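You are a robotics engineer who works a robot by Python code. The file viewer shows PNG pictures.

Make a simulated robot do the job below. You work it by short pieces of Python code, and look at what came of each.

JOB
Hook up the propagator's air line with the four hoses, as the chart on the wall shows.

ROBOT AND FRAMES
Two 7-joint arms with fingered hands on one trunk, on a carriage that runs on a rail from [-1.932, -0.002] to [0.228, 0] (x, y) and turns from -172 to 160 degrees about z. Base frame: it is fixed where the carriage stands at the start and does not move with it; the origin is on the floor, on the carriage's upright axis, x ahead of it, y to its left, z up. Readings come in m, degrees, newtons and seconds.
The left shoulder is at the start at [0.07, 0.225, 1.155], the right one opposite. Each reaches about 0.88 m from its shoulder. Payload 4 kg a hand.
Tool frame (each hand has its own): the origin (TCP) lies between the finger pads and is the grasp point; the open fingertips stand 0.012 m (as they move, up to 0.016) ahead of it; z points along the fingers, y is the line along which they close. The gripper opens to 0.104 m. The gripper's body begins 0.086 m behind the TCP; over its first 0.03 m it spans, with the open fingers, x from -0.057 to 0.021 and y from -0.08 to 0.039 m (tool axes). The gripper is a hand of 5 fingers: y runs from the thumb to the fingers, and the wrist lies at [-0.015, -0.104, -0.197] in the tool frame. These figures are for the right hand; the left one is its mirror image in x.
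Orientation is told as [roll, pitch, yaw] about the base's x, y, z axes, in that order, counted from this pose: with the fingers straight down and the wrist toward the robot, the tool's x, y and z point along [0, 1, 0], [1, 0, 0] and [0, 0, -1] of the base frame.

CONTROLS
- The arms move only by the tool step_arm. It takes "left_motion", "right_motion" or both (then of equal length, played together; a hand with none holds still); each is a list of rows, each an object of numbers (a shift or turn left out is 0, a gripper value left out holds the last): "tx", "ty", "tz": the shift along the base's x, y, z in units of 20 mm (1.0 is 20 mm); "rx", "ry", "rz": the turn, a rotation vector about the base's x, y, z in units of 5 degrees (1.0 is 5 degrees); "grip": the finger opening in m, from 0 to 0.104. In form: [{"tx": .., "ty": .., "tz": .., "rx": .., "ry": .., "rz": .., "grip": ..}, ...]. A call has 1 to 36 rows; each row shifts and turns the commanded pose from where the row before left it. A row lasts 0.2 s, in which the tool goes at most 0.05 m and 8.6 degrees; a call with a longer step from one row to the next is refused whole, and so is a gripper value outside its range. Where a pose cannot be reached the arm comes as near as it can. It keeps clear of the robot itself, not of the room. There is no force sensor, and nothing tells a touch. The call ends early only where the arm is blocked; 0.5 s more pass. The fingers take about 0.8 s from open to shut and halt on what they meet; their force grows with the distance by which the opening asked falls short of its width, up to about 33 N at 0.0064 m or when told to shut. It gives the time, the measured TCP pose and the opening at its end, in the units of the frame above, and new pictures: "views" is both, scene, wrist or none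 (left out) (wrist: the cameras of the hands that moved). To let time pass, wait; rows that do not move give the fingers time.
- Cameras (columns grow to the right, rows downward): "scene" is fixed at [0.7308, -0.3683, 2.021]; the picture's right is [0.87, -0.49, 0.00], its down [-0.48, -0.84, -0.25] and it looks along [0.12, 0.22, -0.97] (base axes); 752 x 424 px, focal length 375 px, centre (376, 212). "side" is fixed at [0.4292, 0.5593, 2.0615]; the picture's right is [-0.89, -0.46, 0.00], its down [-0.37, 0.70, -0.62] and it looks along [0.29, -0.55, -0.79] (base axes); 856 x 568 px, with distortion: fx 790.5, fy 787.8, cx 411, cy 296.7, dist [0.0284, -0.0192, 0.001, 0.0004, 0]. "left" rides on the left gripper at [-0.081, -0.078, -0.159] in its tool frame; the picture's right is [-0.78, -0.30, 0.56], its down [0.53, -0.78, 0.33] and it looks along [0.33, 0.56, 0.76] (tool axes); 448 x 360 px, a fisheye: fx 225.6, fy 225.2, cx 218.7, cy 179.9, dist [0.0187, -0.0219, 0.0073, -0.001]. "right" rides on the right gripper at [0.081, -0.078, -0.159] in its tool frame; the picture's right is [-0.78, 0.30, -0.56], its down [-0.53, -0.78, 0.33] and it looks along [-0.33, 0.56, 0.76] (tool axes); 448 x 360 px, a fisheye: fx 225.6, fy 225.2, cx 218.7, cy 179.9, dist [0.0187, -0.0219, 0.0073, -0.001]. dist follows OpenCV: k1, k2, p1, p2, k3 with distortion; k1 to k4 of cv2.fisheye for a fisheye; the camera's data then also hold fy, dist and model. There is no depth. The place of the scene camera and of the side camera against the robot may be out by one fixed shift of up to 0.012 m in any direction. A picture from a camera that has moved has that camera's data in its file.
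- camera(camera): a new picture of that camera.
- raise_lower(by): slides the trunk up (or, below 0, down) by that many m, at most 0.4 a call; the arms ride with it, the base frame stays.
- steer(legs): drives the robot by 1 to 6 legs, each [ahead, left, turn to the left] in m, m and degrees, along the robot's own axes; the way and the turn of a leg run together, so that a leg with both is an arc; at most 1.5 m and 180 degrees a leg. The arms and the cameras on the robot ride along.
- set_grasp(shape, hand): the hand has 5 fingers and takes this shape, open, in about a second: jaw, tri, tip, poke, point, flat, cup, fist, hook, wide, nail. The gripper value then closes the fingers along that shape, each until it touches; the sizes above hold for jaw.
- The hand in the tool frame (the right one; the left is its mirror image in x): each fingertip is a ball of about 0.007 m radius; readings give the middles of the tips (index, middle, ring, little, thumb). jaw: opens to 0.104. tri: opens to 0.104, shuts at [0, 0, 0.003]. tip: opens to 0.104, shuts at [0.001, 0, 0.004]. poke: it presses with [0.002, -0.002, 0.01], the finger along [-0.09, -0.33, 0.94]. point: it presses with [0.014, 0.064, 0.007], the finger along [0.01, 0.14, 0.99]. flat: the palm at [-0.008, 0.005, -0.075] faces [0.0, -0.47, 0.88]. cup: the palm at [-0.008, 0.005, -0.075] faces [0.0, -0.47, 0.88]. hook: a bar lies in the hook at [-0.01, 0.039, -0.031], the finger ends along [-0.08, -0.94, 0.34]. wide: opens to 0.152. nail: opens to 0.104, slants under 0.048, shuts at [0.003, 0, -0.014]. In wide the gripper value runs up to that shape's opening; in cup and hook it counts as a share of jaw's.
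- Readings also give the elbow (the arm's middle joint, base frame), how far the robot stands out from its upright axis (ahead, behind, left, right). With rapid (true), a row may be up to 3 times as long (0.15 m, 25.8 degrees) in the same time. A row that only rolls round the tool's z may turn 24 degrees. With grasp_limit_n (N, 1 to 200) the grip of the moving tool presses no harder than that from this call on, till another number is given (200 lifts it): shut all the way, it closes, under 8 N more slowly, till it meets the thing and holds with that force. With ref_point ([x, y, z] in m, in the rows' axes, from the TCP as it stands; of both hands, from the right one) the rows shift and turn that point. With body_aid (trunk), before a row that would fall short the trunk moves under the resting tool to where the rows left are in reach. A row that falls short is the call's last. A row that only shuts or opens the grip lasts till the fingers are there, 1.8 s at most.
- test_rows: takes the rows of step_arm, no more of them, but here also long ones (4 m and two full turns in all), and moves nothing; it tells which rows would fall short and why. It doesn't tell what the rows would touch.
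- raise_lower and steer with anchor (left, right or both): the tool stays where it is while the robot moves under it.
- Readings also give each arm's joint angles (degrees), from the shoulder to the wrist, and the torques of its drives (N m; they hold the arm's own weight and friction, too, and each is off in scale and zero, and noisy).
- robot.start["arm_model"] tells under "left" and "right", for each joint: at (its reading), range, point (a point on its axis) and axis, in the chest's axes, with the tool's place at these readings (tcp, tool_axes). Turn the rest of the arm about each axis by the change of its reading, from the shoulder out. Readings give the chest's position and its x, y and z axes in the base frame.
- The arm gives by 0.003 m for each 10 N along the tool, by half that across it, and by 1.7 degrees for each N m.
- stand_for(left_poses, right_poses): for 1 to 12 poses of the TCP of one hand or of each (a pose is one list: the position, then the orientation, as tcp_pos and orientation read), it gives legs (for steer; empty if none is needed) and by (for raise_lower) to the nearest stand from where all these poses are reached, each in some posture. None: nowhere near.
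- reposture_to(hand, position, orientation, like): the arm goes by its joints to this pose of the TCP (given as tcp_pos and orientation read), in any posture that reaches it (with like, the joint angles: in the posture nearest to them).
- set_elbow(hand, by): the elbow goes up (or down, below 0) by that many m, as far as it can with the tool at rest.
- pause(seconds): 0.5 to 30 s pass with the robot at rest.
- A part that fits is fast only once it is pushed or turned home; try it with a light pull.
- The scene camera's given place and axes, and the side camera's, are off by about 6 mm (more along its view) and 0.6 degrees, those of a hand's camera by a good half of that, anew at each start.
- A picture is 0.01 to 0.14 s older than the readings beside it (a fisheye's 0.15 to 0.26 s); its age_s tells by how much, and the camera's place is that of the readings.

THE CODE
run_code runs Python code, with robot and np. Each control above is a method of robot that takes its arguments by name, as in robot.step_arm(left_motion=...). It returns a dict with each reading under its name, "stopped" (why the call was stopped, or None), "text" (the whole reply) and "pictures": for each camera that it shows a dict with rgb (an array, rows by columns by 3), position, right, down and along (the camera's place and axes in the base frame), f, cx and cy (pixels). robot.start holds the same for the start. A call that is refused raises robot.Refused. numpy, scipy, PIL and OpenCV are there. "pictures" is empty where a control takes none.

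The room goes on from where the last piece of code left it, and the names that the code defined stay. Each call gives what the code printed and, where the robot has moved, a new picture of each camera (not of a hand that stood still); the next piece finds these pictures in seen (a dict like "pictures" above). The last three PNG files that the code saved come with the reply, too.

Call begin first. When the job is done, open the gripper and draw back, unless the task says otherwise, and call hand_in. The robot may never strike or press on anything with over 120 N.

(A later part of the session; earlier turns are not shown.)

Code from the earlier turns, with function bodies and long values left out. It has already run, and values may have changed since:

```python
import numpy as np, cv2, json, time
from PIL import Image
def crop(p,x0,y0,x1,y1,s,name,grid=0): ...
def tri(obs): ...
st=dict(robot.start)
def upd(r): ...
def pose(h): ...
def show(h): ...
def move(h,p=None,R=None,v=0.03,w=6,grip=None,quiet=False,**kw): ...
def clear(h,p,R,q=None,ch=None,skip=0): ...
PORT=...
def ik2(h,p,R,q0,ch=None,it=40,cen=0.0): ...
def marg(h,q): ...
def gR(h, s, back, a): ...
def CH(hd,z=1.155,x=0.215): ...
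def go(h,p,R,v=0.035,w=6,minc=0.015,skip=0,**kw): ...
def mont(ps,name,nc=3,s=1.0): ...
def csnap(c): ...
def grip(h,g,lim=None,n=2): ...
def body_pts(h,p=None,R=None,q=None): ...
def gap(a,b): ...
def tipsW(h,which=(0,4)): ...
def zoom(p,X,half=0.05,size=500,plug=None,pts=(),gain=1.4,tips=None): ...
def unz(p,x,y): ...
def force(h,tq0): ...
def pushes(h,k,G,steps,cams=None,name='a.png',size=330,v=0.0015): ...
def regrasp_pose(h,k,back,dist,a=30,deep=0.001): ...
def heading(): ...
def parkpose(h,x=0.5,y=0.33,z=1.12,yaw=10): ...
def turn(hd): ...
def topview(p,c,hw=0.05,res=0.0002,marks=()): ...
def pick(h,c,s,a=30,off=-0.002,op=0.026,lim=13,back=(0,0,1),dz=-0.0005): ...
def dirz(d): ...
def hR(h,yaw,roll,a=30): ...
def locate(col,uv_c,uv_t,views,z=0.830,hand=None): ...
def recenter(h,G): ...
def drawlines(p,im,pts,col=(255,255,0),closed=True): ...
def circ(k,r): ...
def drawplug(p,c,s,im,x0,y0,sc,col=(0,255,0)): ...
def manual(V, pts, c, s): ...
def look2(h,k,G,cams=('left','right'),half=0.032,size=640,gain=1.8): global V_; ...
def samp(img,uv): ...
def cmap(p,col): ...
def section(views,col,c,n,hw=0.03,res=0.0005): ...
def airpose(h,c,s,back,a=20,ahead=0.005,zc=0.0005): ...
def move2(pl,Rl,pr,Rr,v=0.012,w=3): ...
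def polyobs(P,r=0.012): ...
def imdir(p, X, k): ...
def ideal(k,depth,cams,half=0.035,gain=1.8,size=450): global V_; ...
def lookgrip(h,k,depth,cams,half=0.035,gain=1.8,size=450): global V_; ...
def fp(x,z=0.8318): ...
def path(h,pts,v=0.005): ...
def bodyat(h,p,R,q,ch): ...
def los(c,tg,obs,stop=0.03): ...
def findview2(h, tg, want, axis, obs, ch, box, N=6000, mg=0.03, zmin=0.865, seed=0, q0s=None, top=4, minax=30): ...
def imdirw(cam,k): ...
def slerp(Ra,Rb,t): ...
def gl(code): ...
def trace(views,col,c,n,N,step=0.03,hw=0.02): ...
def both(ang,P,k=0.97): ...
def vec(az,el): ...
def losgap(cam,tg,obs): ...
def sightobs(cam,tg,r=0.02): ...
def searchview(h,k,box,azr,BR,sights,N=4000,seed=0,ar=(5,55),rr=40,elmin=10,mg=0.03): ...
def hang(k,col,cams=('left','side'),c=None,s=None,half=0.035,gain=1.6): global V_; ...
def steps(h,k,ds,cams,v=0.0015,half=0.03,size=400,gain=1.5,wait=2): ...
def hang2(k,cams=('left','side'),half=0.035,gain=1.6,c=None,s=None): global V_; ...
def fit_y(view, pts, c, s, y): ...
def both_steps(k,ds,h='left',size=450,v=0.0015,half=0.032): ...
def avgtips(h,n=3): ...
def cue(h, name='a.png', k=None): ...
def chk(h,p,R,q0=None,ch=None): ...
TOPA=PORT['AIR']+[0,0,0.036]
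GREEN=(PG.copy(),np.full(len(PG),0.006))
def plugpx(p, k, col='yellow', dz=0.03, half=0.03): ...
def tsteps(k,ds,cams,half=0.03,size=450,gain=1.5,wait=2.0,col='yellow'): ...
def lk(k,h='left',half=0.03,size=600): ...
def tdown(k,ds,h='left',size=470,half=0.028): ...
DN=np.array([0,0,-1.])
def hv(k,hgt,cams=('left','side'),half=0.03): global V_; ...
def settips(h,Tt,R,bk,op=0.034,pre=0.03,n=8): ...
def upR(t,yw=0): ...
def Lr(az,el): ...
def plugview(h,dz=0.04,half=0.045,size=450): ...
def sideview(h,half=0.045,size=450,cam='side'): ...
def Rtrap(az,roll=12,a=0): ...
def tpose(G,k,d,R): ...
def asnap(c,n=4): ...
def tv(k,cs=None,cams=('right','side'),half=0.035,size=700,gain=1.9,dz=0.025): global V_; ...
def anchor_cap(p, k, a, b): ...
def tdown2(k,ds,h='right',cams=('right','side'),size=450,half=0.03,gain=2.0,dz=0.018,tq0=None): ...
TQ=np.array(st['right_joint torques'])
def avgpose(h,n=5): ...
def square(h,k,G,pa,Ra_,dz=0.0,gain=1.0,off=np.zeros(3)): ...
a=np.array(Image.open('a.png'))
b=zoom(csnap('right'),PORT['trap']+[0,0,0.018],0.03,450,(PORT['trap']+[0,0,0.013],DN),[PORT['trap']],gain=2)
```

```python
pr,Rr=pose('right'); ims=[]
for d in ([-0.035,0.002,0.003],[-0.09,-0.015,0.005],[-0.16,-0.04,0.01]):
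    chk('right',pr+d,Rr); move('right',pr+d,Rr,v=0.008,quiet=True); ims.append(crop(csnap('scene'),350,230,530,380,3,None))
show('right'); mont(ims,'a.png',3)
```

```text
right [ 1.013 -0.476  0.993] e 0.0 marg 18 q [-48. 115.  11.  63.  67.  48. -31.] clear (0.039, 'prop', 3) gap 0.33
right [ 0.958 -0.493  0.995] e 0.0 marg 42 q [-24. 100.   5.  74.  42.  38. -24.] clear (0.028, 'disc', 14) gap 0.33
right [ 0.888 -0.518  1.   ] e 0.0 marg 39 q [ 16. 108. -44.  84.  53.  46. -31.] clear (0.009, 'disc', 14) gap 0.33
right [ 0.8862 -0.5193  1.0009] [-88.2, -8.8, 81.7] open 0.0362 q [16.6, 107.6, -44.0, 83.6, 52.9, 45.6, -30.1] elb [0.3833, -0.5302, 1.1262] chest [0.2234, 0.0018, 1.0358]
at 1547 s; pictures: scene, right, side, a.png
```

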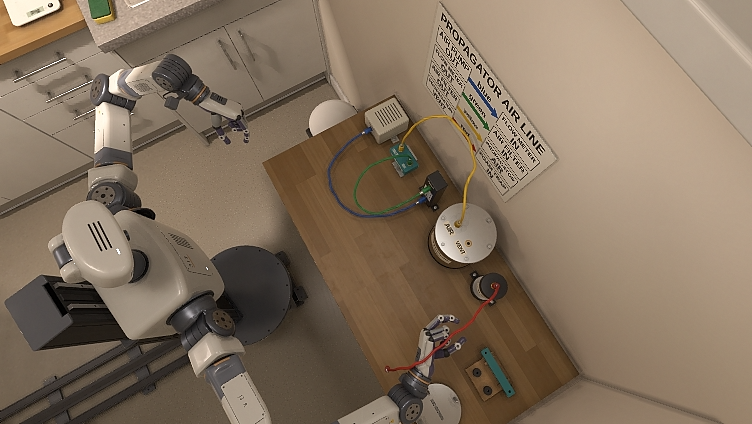

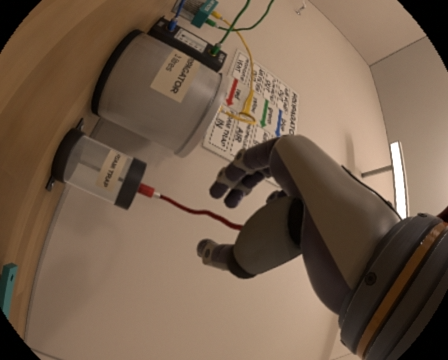

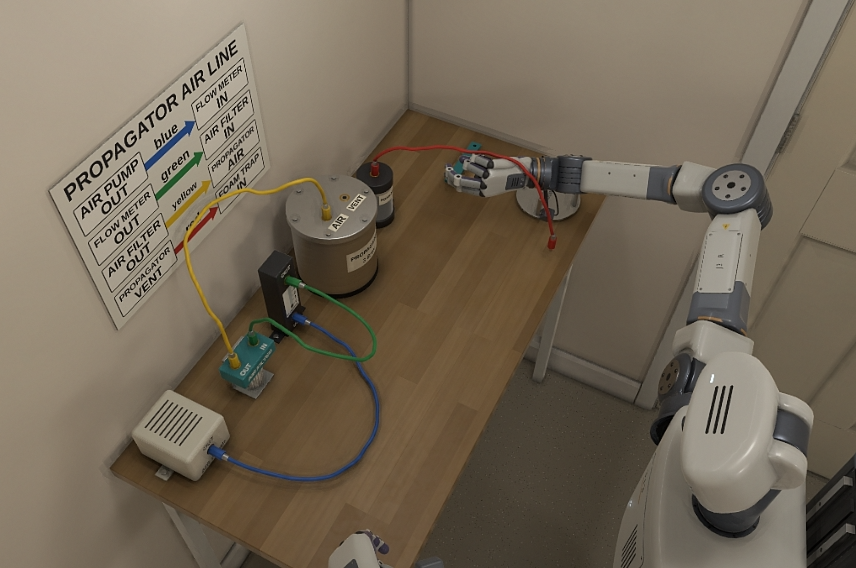

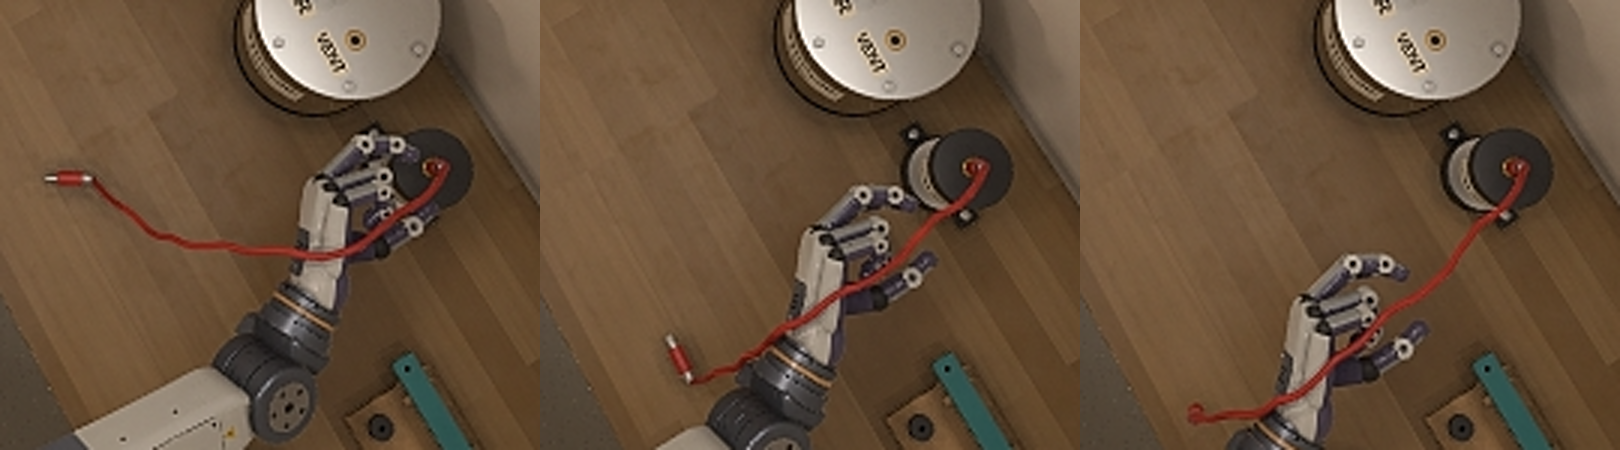

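```python
print(tri([(csnap('scene'),(388,369)),(csnap('side'),(551,243))]))
upd(robot.set_elbow(hand='right',by=-0.13)); show('right')
upd(robot.raise_lower(by=0.05))
pr,Rr=pose('right'); P=np.array([0.915,-0.40,1.06]); chk('right',P,Rr); go('right',P,Rr,v=0.006)
upd(robot.pause(seconds=1))
```

```text
(array([ 0.6762, -0.5276,  0.873 ]), [array([-0.,  0.]), array([-0.1, -0. ])])
right [ 0.8861 -0.5201  0.9992] [-88.0, -8.8, 81.7] open 0.0362 q [115.9, 101.3, -113.2, 83.7, -1.0, 34.2, 5.7] elb [0.3621, -0.546, 0.9965] chest [0.2241, -0.0002, 1.025]
right [ 0.915 -0.4    1.06 ] e 0.0 marg 45 q [ 96.  95. -97.  99.  22.  14. -14.] clear (0.085, 'prop', 2) gap 0.33
right [ 0.9141 -0.3999  1.0614] [-88.2, -8.8, 81.7] open 0.0371 q [119.1, 95.8, -118.1, 99.5, 8.9, 13.4, -2.8] elb [0.3905, -0.5424, 1.0601] chest [0.2239, 0.0009, 1.0779]
   err mm [-0.9  0.1  1.4] deg [0. 0. 0.]
at 1561 s; pictures: scene, right, left, side
```

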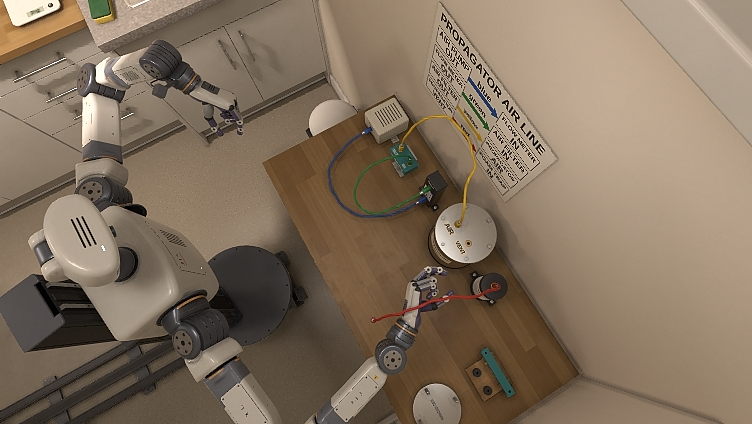

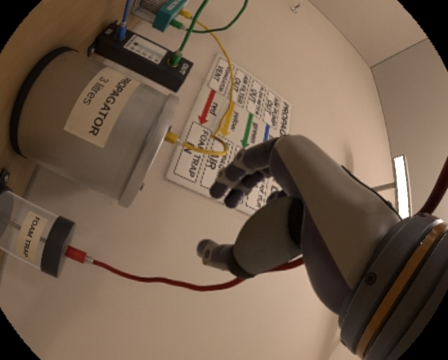

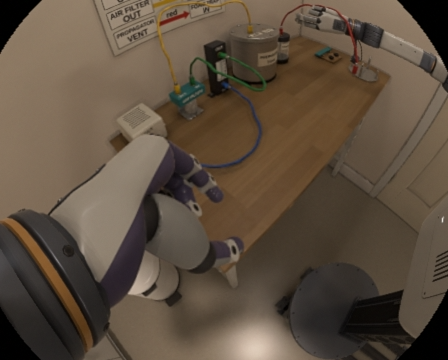

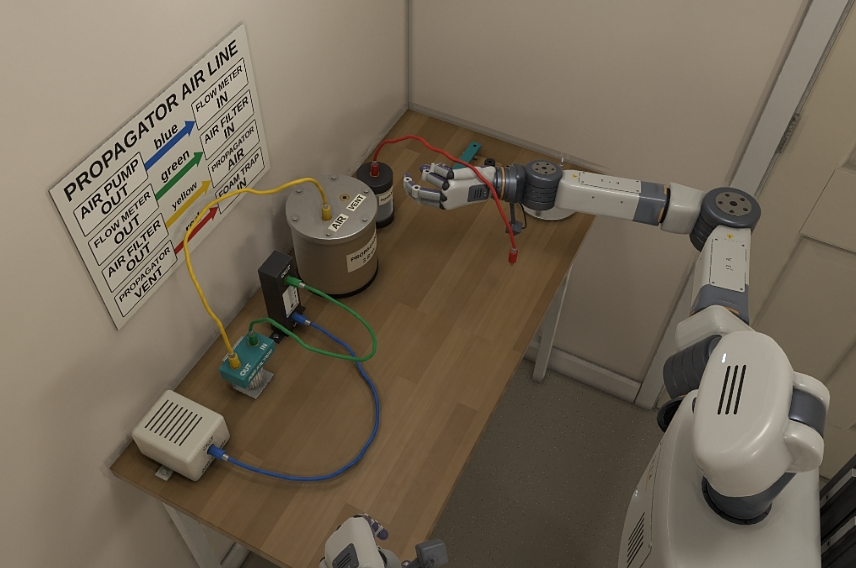

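```python
Vs=[csnap(c) for c in ('scene','side','right','left')]
cB=tri([(Vs[0],(373,321)),(Vs[1],(513,256))]); print(cB); cB=cB[0]
PY=trace(Vs[:3],'yellow',TOPA+[0,0,0.01],[0,0.2,1],7,step=0.025,hw=0.014)
YEL=(np.vstack([np.linspace(PORT['AIR']+[0,0,0.005],TOPA,4),PY]),np.r_[np.full(4,0.008),np.full(len(PY),0.004)])
for hd in (-20,-28):
    ch=CH(hd,1.12,0.225); print('hd',hd)
    for az in (145,155,165,175):
      for a in (0,18):
        R=gR('left',DN,dirz(az),a); P=PORT['VENT']+[0,0,0.051]
        q2,e=ik2('left',P,R,[80,13,-58,51,84,-42,-89],ch,cen=0.3); B=bodyat('left',P,R,q2,ch)
        print('  L',az,a,round(e,4),round(marg('left',q2)),np.round(q2),clear('left',P,R,q2,ch,skip=2),'yel',round(gap(B,YEL),3),'green',round(gap(B,GREEN),3))
mont([zoom(p,cB+[0,0,0.03],0.07,500,None,[cB]) for p in Vs[:2]]+[zoom(Vs[1],PY[2],0.12,500,None,list(PY))],'a.png',3)
```

```text
(array([ 0.7072, -0.3901,  0.9554]), [array([ 0.2, -0.3]), array([0.5, 0.1])])
0 [ 1.0399 -0.2808  1.0459] 0.29
1 [ 1.0411 -0.2763  1.0705] 0.3
2 [ 1.0439 -0.268   1.0943] 0.36
3 [ 1.0519 -0.2492  1.1134] 0.38
4 [ 1.0633 -0.2256  1.1221] 0.17
5 [ 1.077  -0.2013  1.1173] 0.13
6 [ 1.0962 -0.1823  1.1207] 0.2
hd -20
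  L 145 0 0.0063 0 [  77.   -8.  -15.   18.   97.  -40. -172.] (0.026, 'prop', 15) yel -0.004 green -0.007
  L 145 18 0.0164 17 [  82.   -6.  -35.   19.   93.  -43. -140.] (0.043, 'prop', 2) yel 0.001 green 0.029
  L 155 0 0.0 19 [  71.   -4.  -35.   35.   94.  -22. -150.] (0.026, 'prop', 15) yel -0.001 green 0.015
  L 155 18 0.0 19 [  82.   -4.  -48.   25.   90.  -31. -121.] (0.043, 'prop', 2) yel 0.003 green 0.041
  L 165 0 0.0 23 [ 75.   0. -60.  41.  38.  -7. -71.] (0.026, 'prop', 15) yel 0.005 green 0.037
  L 165 18 0.0 22 [ 84.  -1. -66.  34.  70. -22. -83.] (0.043, 'prop', 2) yel 0.008 green 0.063
  L 175 0 0.0 17 [ 71.  -6. -48.  41.  -7. -16. -39.] (0.026, 'prop', 15) yel 0.012 green 0.051
  L 175 18 0.0 19 [ 85.  -4. -70.  34.  39. -25. -47.] (0.043, 'prop', 2) yel 0.015 green 0.092
hd -28
  L 145 0 0.0 20 [  66.    8.  -25.   44.   94.  -35. -152.] (0.026, 'prop', 15) yel -0.004 green -0.007
  L 145 18 0.0 33 [  77.   10.  -41.   37.   91.  -42. -126.] (0.043, 'prop', 2) yel 0.001 green 0.029
  L 155 0 0.0 39 [  70.   16.  -54.   53.   89.  -12. -122.] (0.026, 'prop', 15) yel -0.001 green 0.006
  L 155 18 0.0 38 [ 78.  15. -56.  47.  79. -29. -99.] (0.043, 'prop', 2) yel 0.003 green 0.041
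  L 165 0 0.0 36 [ 68.  13. -51.  57.  23. -15. -62.] (0.026, 'prop', 15) yel 0.005 green 0.015
  L 165 18 0.0 38 [ 80.  15. -65.  52.  52. -27. -63.] (0.043, 'prop', 2) yel 0.008 green 0.058
  L 175 0 0.0 31 [ 66.   8. -48.  57.  -6. -24. -39.] (0.026, 'prop', 15) yel 0.012 green 0.028
  L 175 18 0.0 35 [ 80.  12. -65.  53.  29. -33. -39.] (0.043, 'prop', 2) yel 0.015 green 0.069
at 1561 s; pictures: a.png
```

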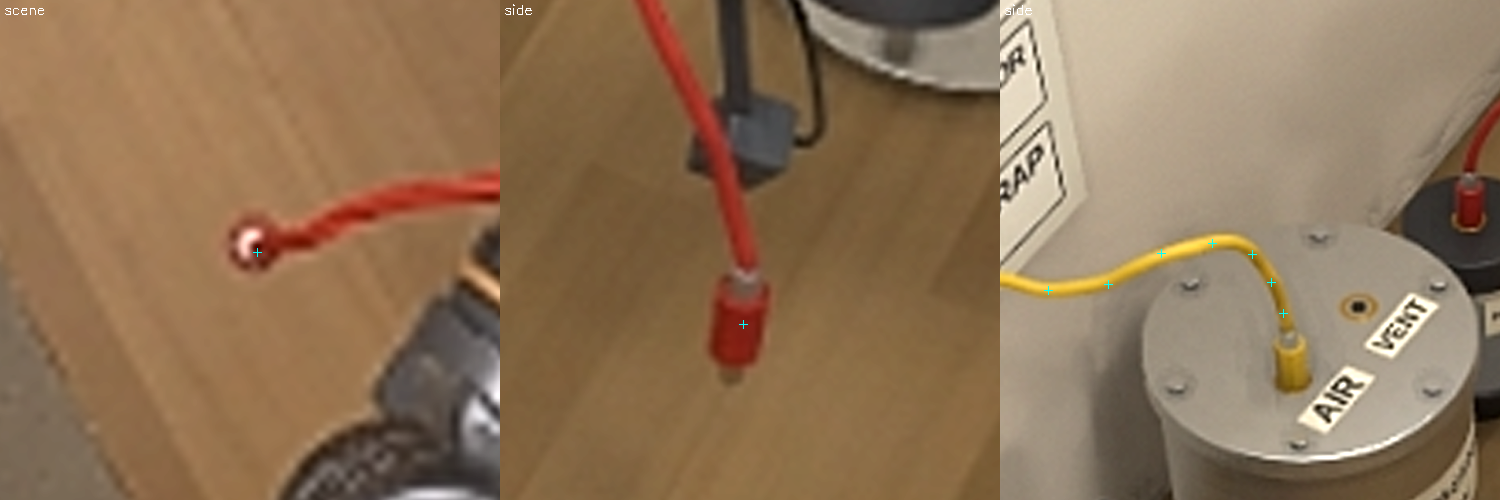

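```python
upd(robot.raise_lower(by=0.04,anchor='right'))
upd(robot.steer(legs=[[0,0,-27-heading()]],anchor='right')); print(heading(),st['robot x, y, heading']); show('right'); show('left')
upd(robot.set_shape if False else robot.set_grasp(shape='tri',hand='left'))
upd(robot.pause(seconds=2))
Vs=[csnap(c) for c in ('scene','side','left')]
mont([zoom(p,cB+[0,0,0.03],0.07,600,None,[cB]) for p in Vs],'a.png',3)
for az in (120,135,150):
    R=gR('left',vec(160,-72),dirz(az),0); P=cB+[0.004,-0.001,0.037]
    q=chk('left',P,R,[70,40,-50,100,60,-40,-70])
```

```text
-27.485005429381992 [0.2255, 0.0026, -27.7]
right [ 0.9111 -0.4054  1.0615] [-88.6, -9.0, 81.4] open 0.0371 q [104.4, 23.4, -129.6, 65.1, 74.4, 36.5, -42.3] elb [0.4014, -0.4821, 1.1832] chest [0.2231, 0.0001, 1.1152]
left [ 0.6786 -0.057   1.1266] [-29.6, 0.2, -64.4] open 0.0355 q [88.3, 62.7, -54.6, 113.5, 115.7, -76.6, 29.6] elb [0.6772, 0.355, 1.1213] chest [0.2231, 0.0001, 1.1152]
left [ 0.711 -0.391  0.992] e 0.0 marg 45 q [  57.   22.  -60.   94.   90.  -23. -102.] clear (0.062, 'table', 'arm') gap 0.026
left [ 0.711 -0.391  0.992] e 0.0 marg 42 q [ 57.  19. -61. 102.  36. -31. -51.] clear (0.056, 'table', 'arm') gap 0.022
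left [ 0.711 -0.391  0.992] e 0.0 marg 35 q [ 56.  12. -61. 105.  12. -51. -34.] clear (0.046, 'table', 'arm') gap 0.018
at 1573 s; pictures: scene, right, left, side, a.png
```

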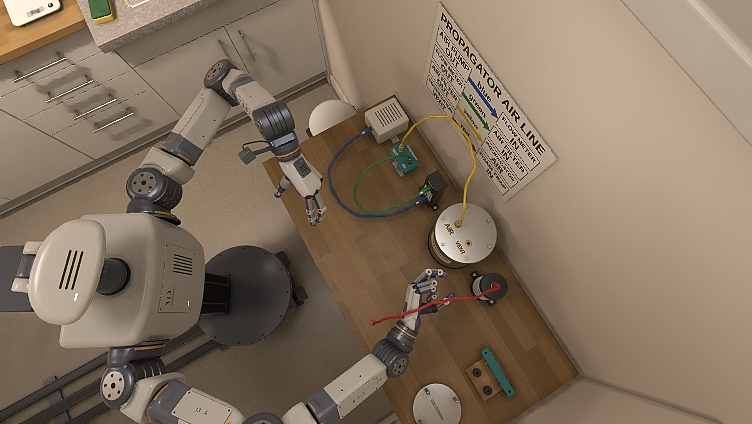

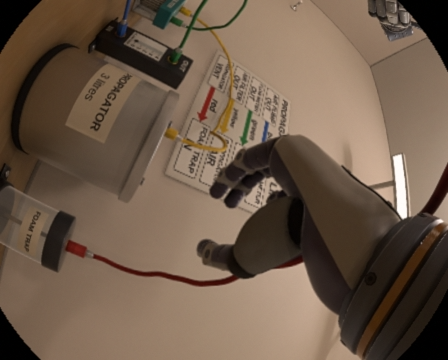

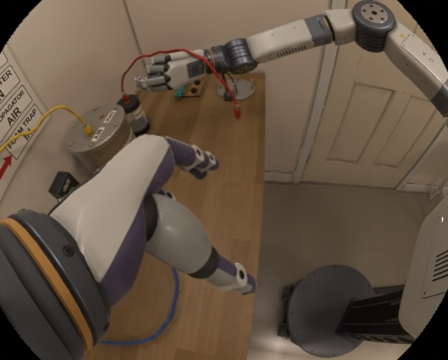

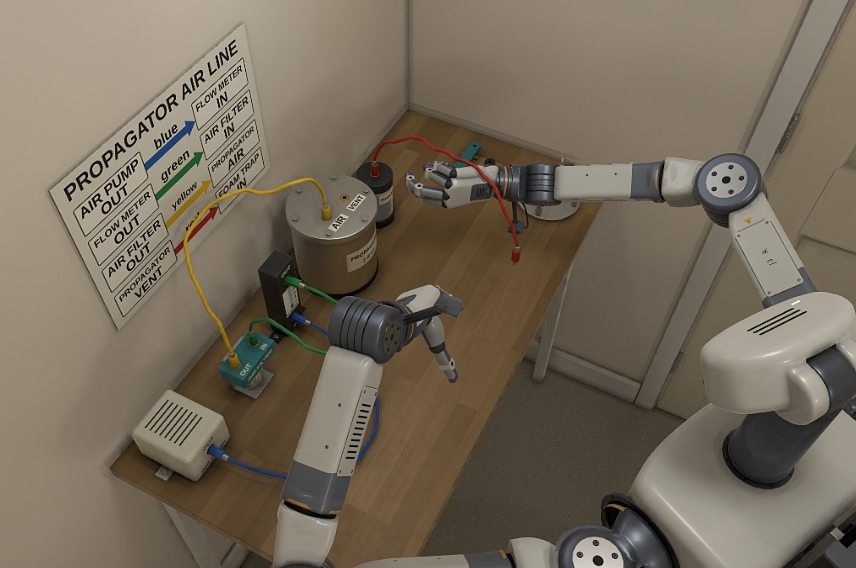

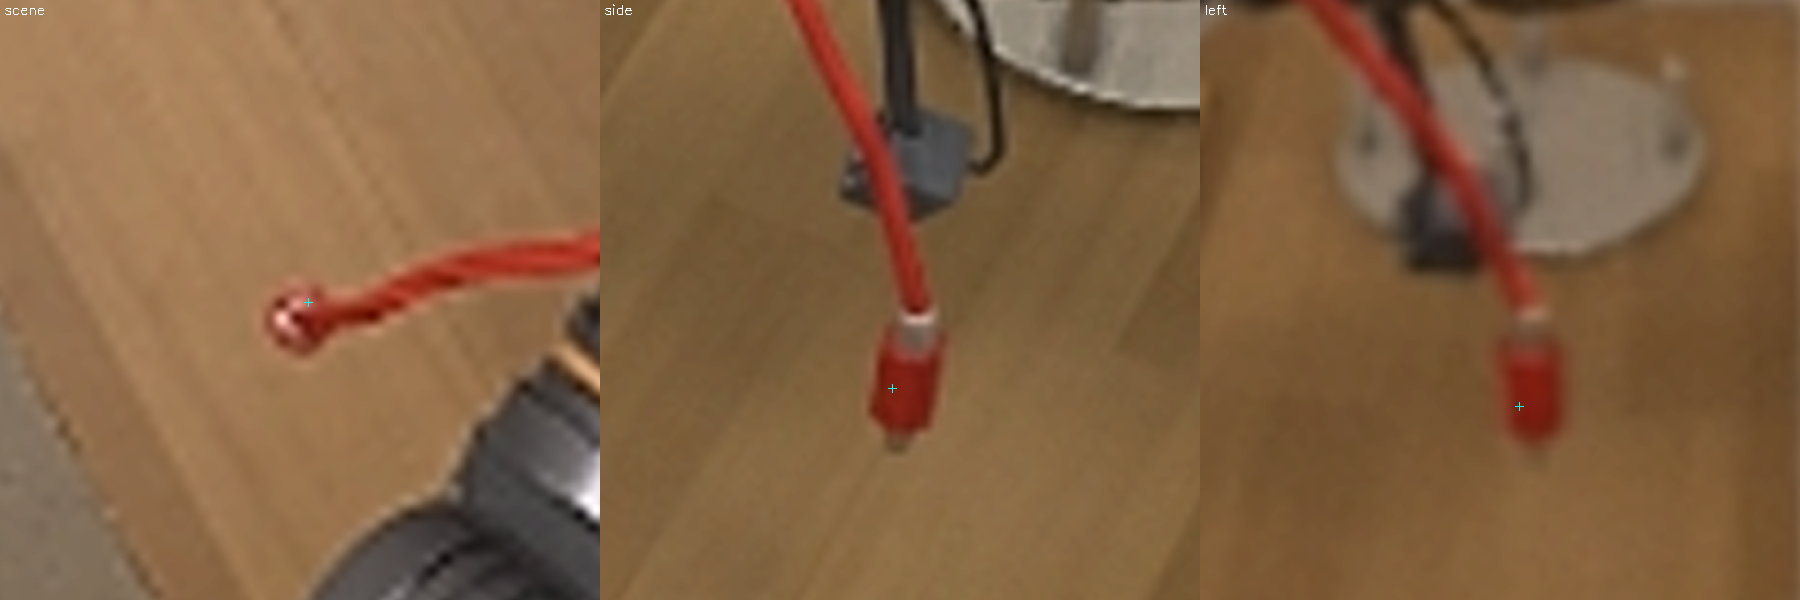

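```python
bl,res=tri([(Vs[0],unz(Vs[0],303,320)),(Vs[1],unz(Vs[1],320,312)),(Vs[2],unz(Vs[2],332,310))]); print(bl,res)
Ph=trace(Vs,'red',bl+vec(-20,70)*0.012,vec(-20,70),3,step=0.012,hw=0.009)
sB=bl-Ph[1]; sB/=np.linalg.norm(sB); print(sB)
hp=bl-sB*0.0145
Rg=gR('left',sB,dirz(130),0); Pg=hp-Rg@np.array([0,0,0.0038])
grip('left',0.034)
pre=Pg-Rg[:,2]*0.10+[0,0,0.02]; chk('left',pre,Rg,[57,19,-61,102,36,-31,-51])
pl,Rl=pose('left')
go('left',[0.68,-0.22,1.09],slerp(Rl,Rg,0.6),v=0.02,w=5,quiet=True)
go('left',pre,Rg,v=0.015,w=5)
go('left',Pg-Rg[:,2]*0.035,Rg,v=0.01); print(gap(body_pts('left'),body_pts('right')))
V1=[csnap(c) for c in ('left','scene','side')]
mont([zoom(p,bl,0.05,600,(bl+DN*0.023,DN),[hp]+list(Ph),gain=1.5) for p in V1],'a.png',3)
```

```text
[ 0.7039 -0.3924  0.9831] [array([-0.3,  0.2]), array([ 0. , -0.3]), array([-0.3,  0.3])]
0 [ 0.7085 -0.3935  0.9942] 0.69
1 [ 0.7135 -0.395   1.005 ] 0.71
2 [ 0.7181 -0.3964  1.016 ] 0.71
[-0.3997  0.1102 -0.91  ]
left opening 0.0338 tips [-0.0077, 0.024, 0.0036] [0.0084, 0.0238, 0.0038] [0.0, -0.0249, 0.0031]
left [ 0.654 -0.314  1.051] e 0.0 marg 23 q [ 57.  30. -55. 121.  47. -37. -44.] clear (0.072, 'table', 'arm') gap 0.088
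left [ 0.6525 -0.3148  1.0503] [70.0, -14.6, -139.7] open 0.0338 q [71.5, 35.3, -71.7, 121.4, 36.2, -28.0, -23.0] elb [0.7156, 0.2012, 1.0293] chest [0.2241, -0.0003, 1.1145]
   err mm [-1.3 -1.3 -0.3] deg [-0.03  0.1   0.29]
left [ 0.6889 -0.3634  1.008 ] [69.8, -14.6, -140.2] open 0.0338 q [71.5, 29.5, -77.2, 107.4, 37.1, -18.4, -27.7] elb [0.7188, 0.1665, 1.0214] chest [0.2242, -0.0005, 1.1145]
   err mm [ 0.1  0.5 -1.1] deg [ 0.11  0.23 -0.26]
0.04264637614527916
at 1584 s; pictures: scene, left, side, a.png
```

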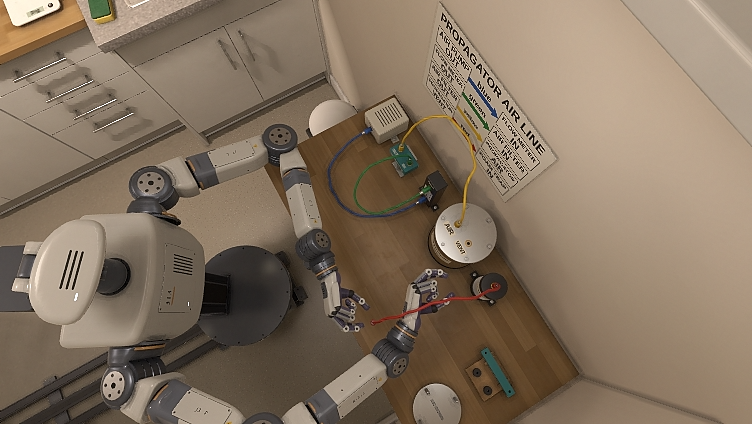

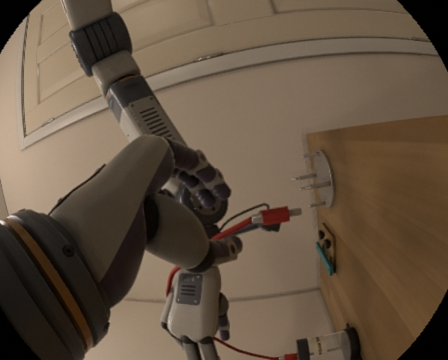

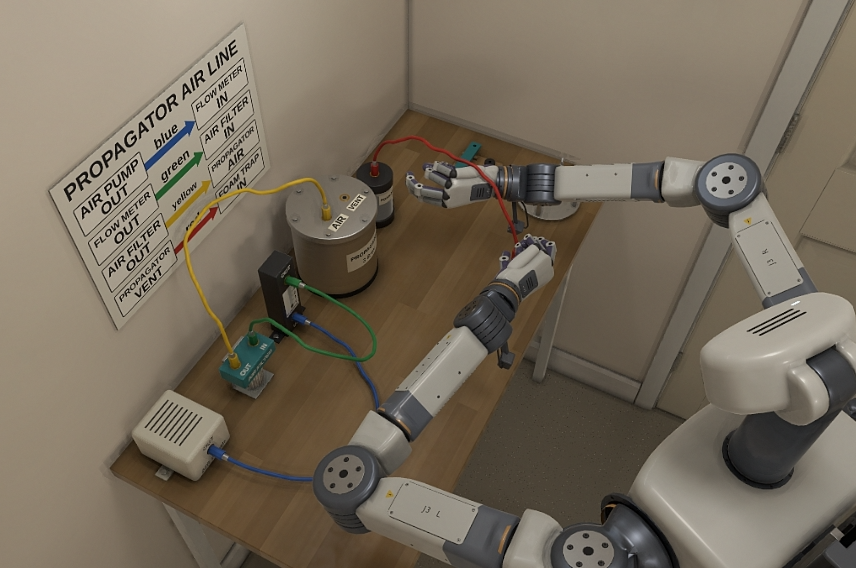

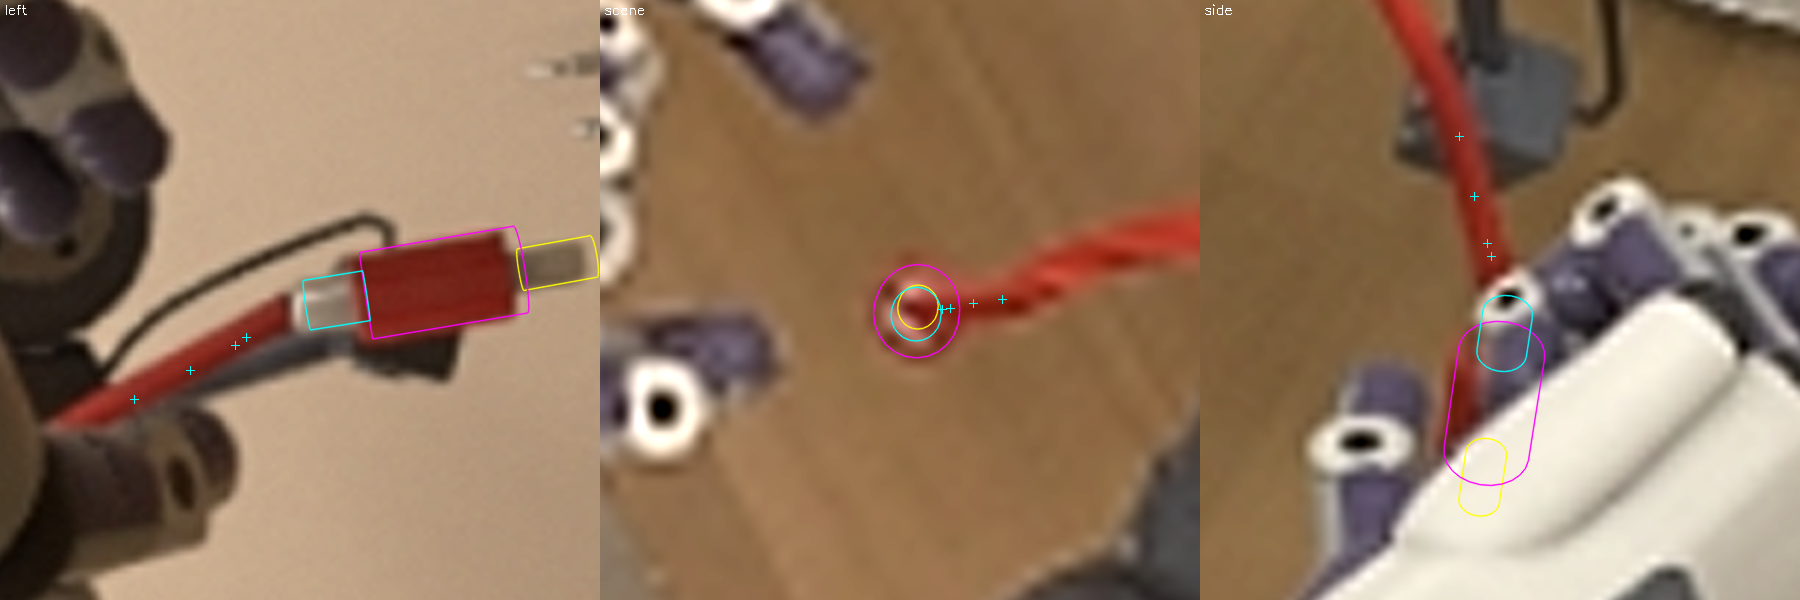

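```python
import inspect
print(pose('left'), pose('right'))
print(Pg, Rg, bl, sB)
```

```text
(array([ 0.6889, -0.3634,  1.008 ]), array([[ 0.4028, -0.7435,  0.5339],
       [-0.1139, -0.6194, -0.7767],
       [ 0.9082,  0.2521, -0.3341]])) (array([ 0.9113, -0.4051,  1.0616]), array([[ 0.0018,  0.1493,  0.9888],
       [ 0.1614,  0.9758, -0.1476],
       [-0.9869,  0.1599, -0.0224]]))
[ 0.7077 -0.391   0.9975] [[ 0.3997 -0.7416  0.5387]
 [-0.1102 -0.6223 -0.775 ]
 [ 0.91    0.2504 -0.3305]] [ 0.7039 -0.3924  0.9831] [-0.3997  0.1102 -0.91  ]
at 1584 s; pictures: none, as the robot has not moved
```

```python
pl=csnap('left'); ps=csnap('scene'); pd=csnap('side')
hp=bl-sB*0.0145
mont([zoom(pl,bl,0.07,600,pts=[bl,hp],gain=1.3),zoom(ps,bl,0.12,600,pts=[bl,hp],gain=1.3),zoom(pd,bl,0.12,600,pts=[bl,hp],gain=1.3)],'a.png')
mont([ps,pd],'b.png',nc=2)
```

```text
at 1584 s; pictures: a.png, b.png
```

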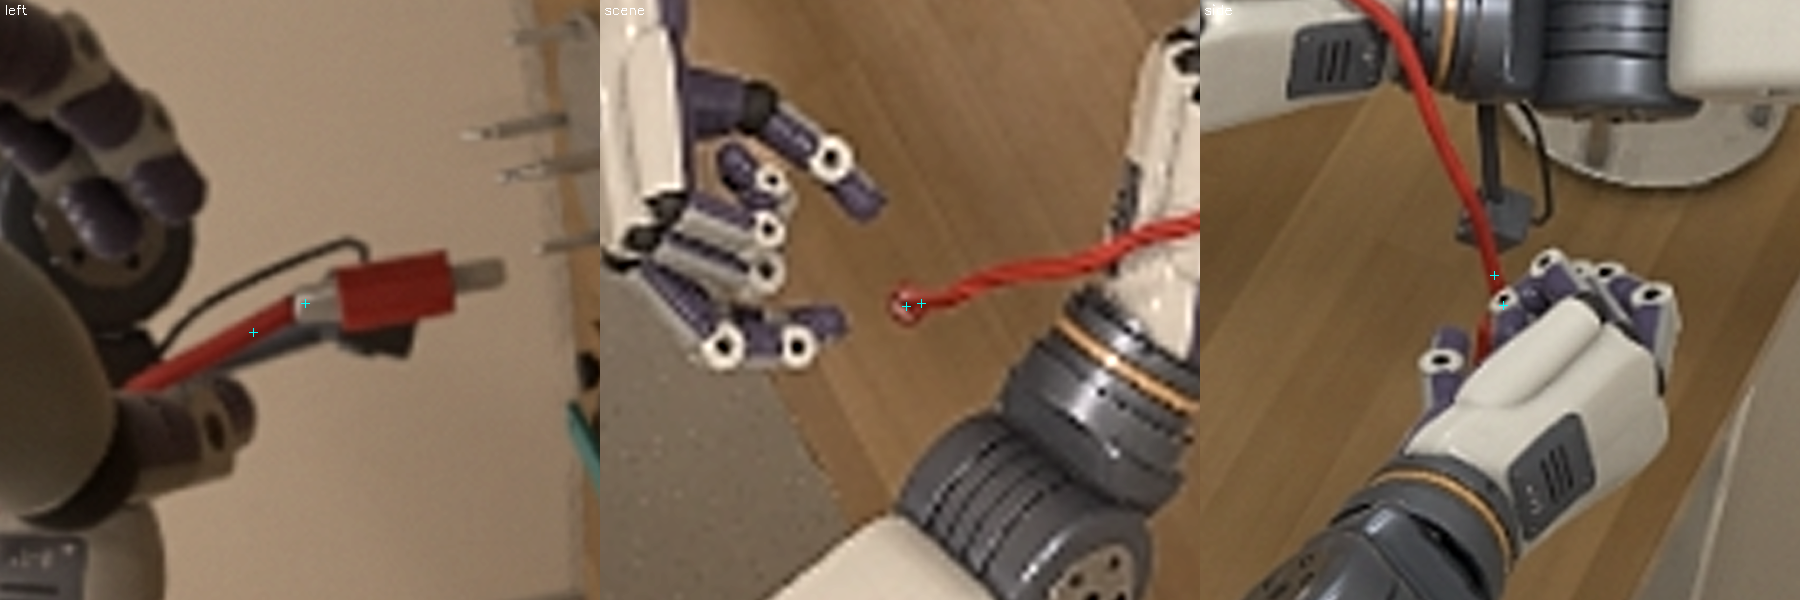

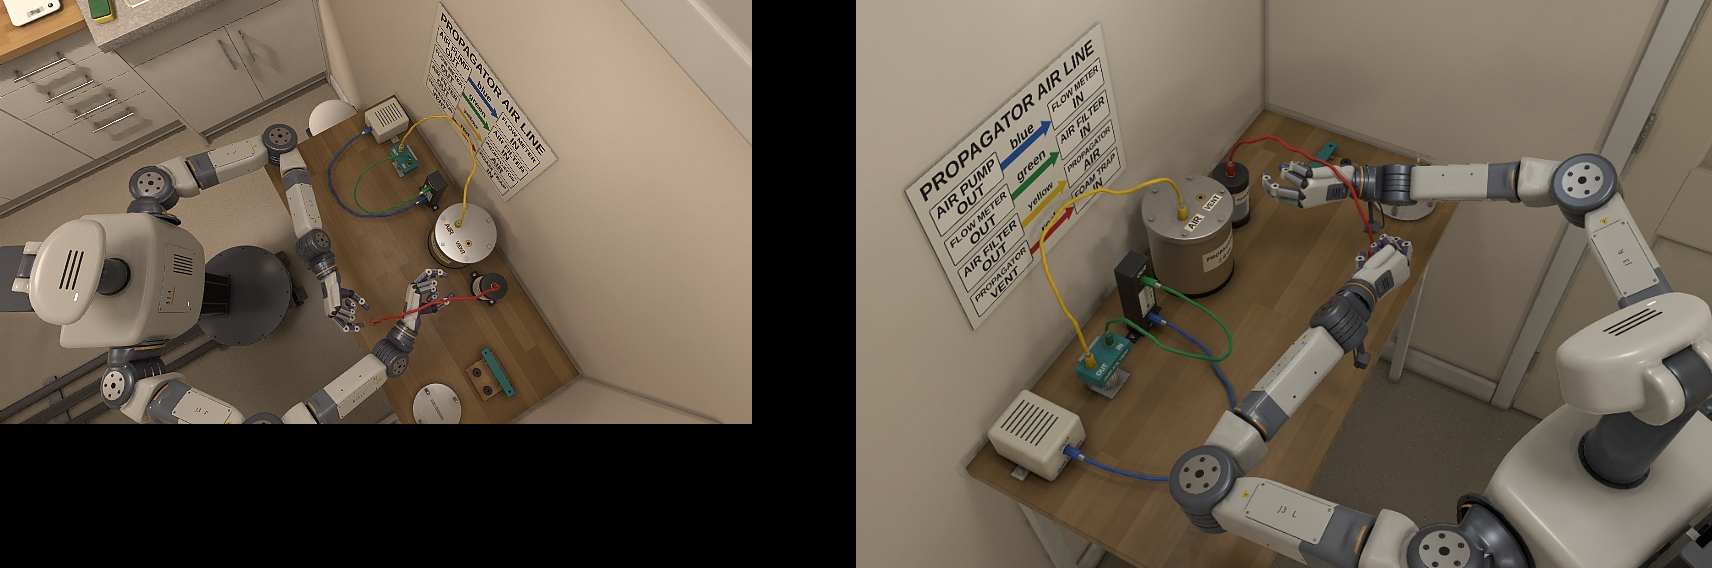

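```python
Pg2=Pg-sB*0.002
move('left',Pg2,Rg,v=0.008)
upd(robot.pause(seconds=0.8))
pa,Ra=avgpose('left',4); print((pa-Pg2)*1000)
pl=csnap('left'); ps=csnap('scene'); pd=csnap('side')
hp=bl-sB*0.0165
mont([zoom(pl,bl,0.05,600,pts=[bl,hp],gain=1.3),zoom(ps,bl,0.08,600,pts=[bl,hp],gain=1.3),zoom(pd,bl,0.08,600,pts=[bl,hp],gain=1.3)],'a.png')
```

```text
left [ 0.7102 -0.391   0.9999] [70.3, -14.4, -139.8] open 0.0338 q [73.6, 25.8, -79.9, 99.7, 38.6, -14.4, -29.2] elb [0.717, 0.1427, 1.0265] chest [0.2241, -0.0002, 1.1145]
   err mm [1.7 0.2 0.5] deg [-0.13 -0.24  0.26]
[-0.6821 -0.6188  1.599 ]
at 1588 s; pictures: scene, left, side, a.png
```

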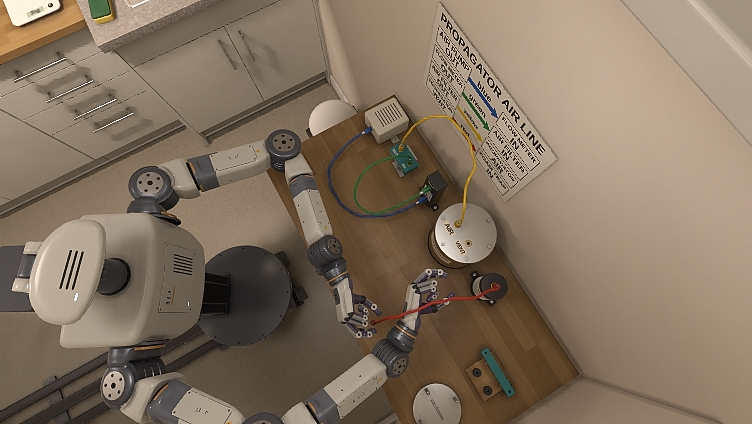

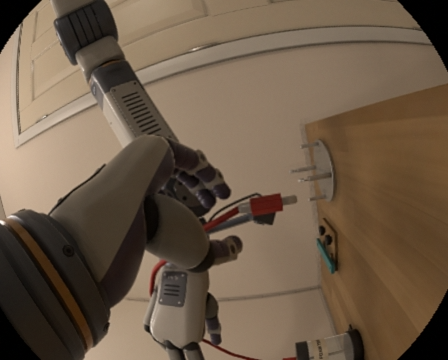

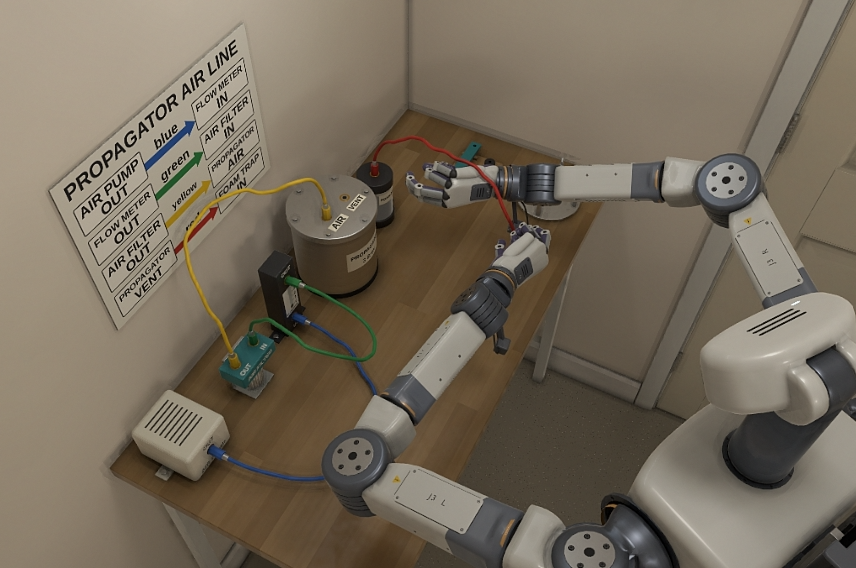

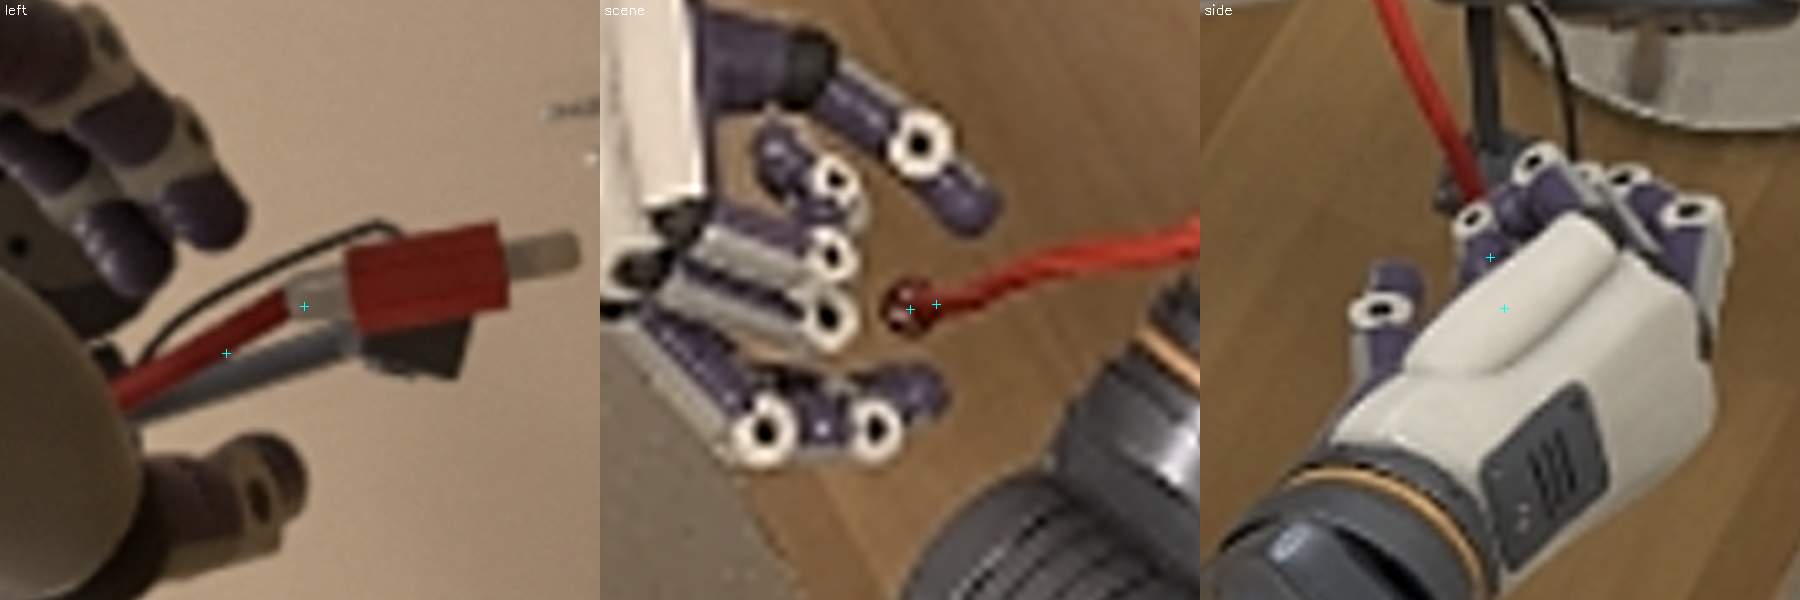

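```python
grip('left',0.014,lim=6,n=3)
upd(robot.pause(seconds=0.6))
pl=csnap('left'); ps=csnap('scene'); pd=csnap('side')
T=np.array(st['left_fingertips']); print(T)
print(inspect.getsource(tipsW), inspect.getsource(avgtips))
pa,Ra=pose('left')
Tw=[pa+Ra@t for t in T[[0,1,4]]]
mont([zoom(pl,bl,0.04,600,pts=[bl,hp]+Tw,gain=1.3),zoom(ps,bl,0.05,600,pts=[bl,hp]+Tw,gain=1.3),zoom(pd,bl,0.05,600,pts=[bl,hp]+Tw,gain=1.3)],'a.png')
```

```text
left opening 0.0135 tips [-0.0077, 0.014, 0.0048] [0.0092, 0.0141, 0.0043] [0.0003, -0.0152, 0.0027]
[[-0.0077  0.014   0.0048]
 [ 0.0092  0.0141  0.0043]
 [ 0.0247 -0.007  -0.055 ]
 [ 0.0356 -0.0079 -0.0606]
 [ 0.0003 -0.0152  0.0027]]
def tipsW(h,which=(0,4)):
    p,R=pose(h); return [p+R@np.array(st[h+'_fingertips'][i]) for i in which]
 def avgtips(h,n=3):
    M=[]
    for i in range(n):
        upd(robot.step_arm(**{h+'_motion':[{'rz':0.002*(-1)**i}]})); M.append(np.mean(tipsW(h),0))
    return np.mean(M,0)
at 1591 s; pictures: scene, left, side, a.png
```

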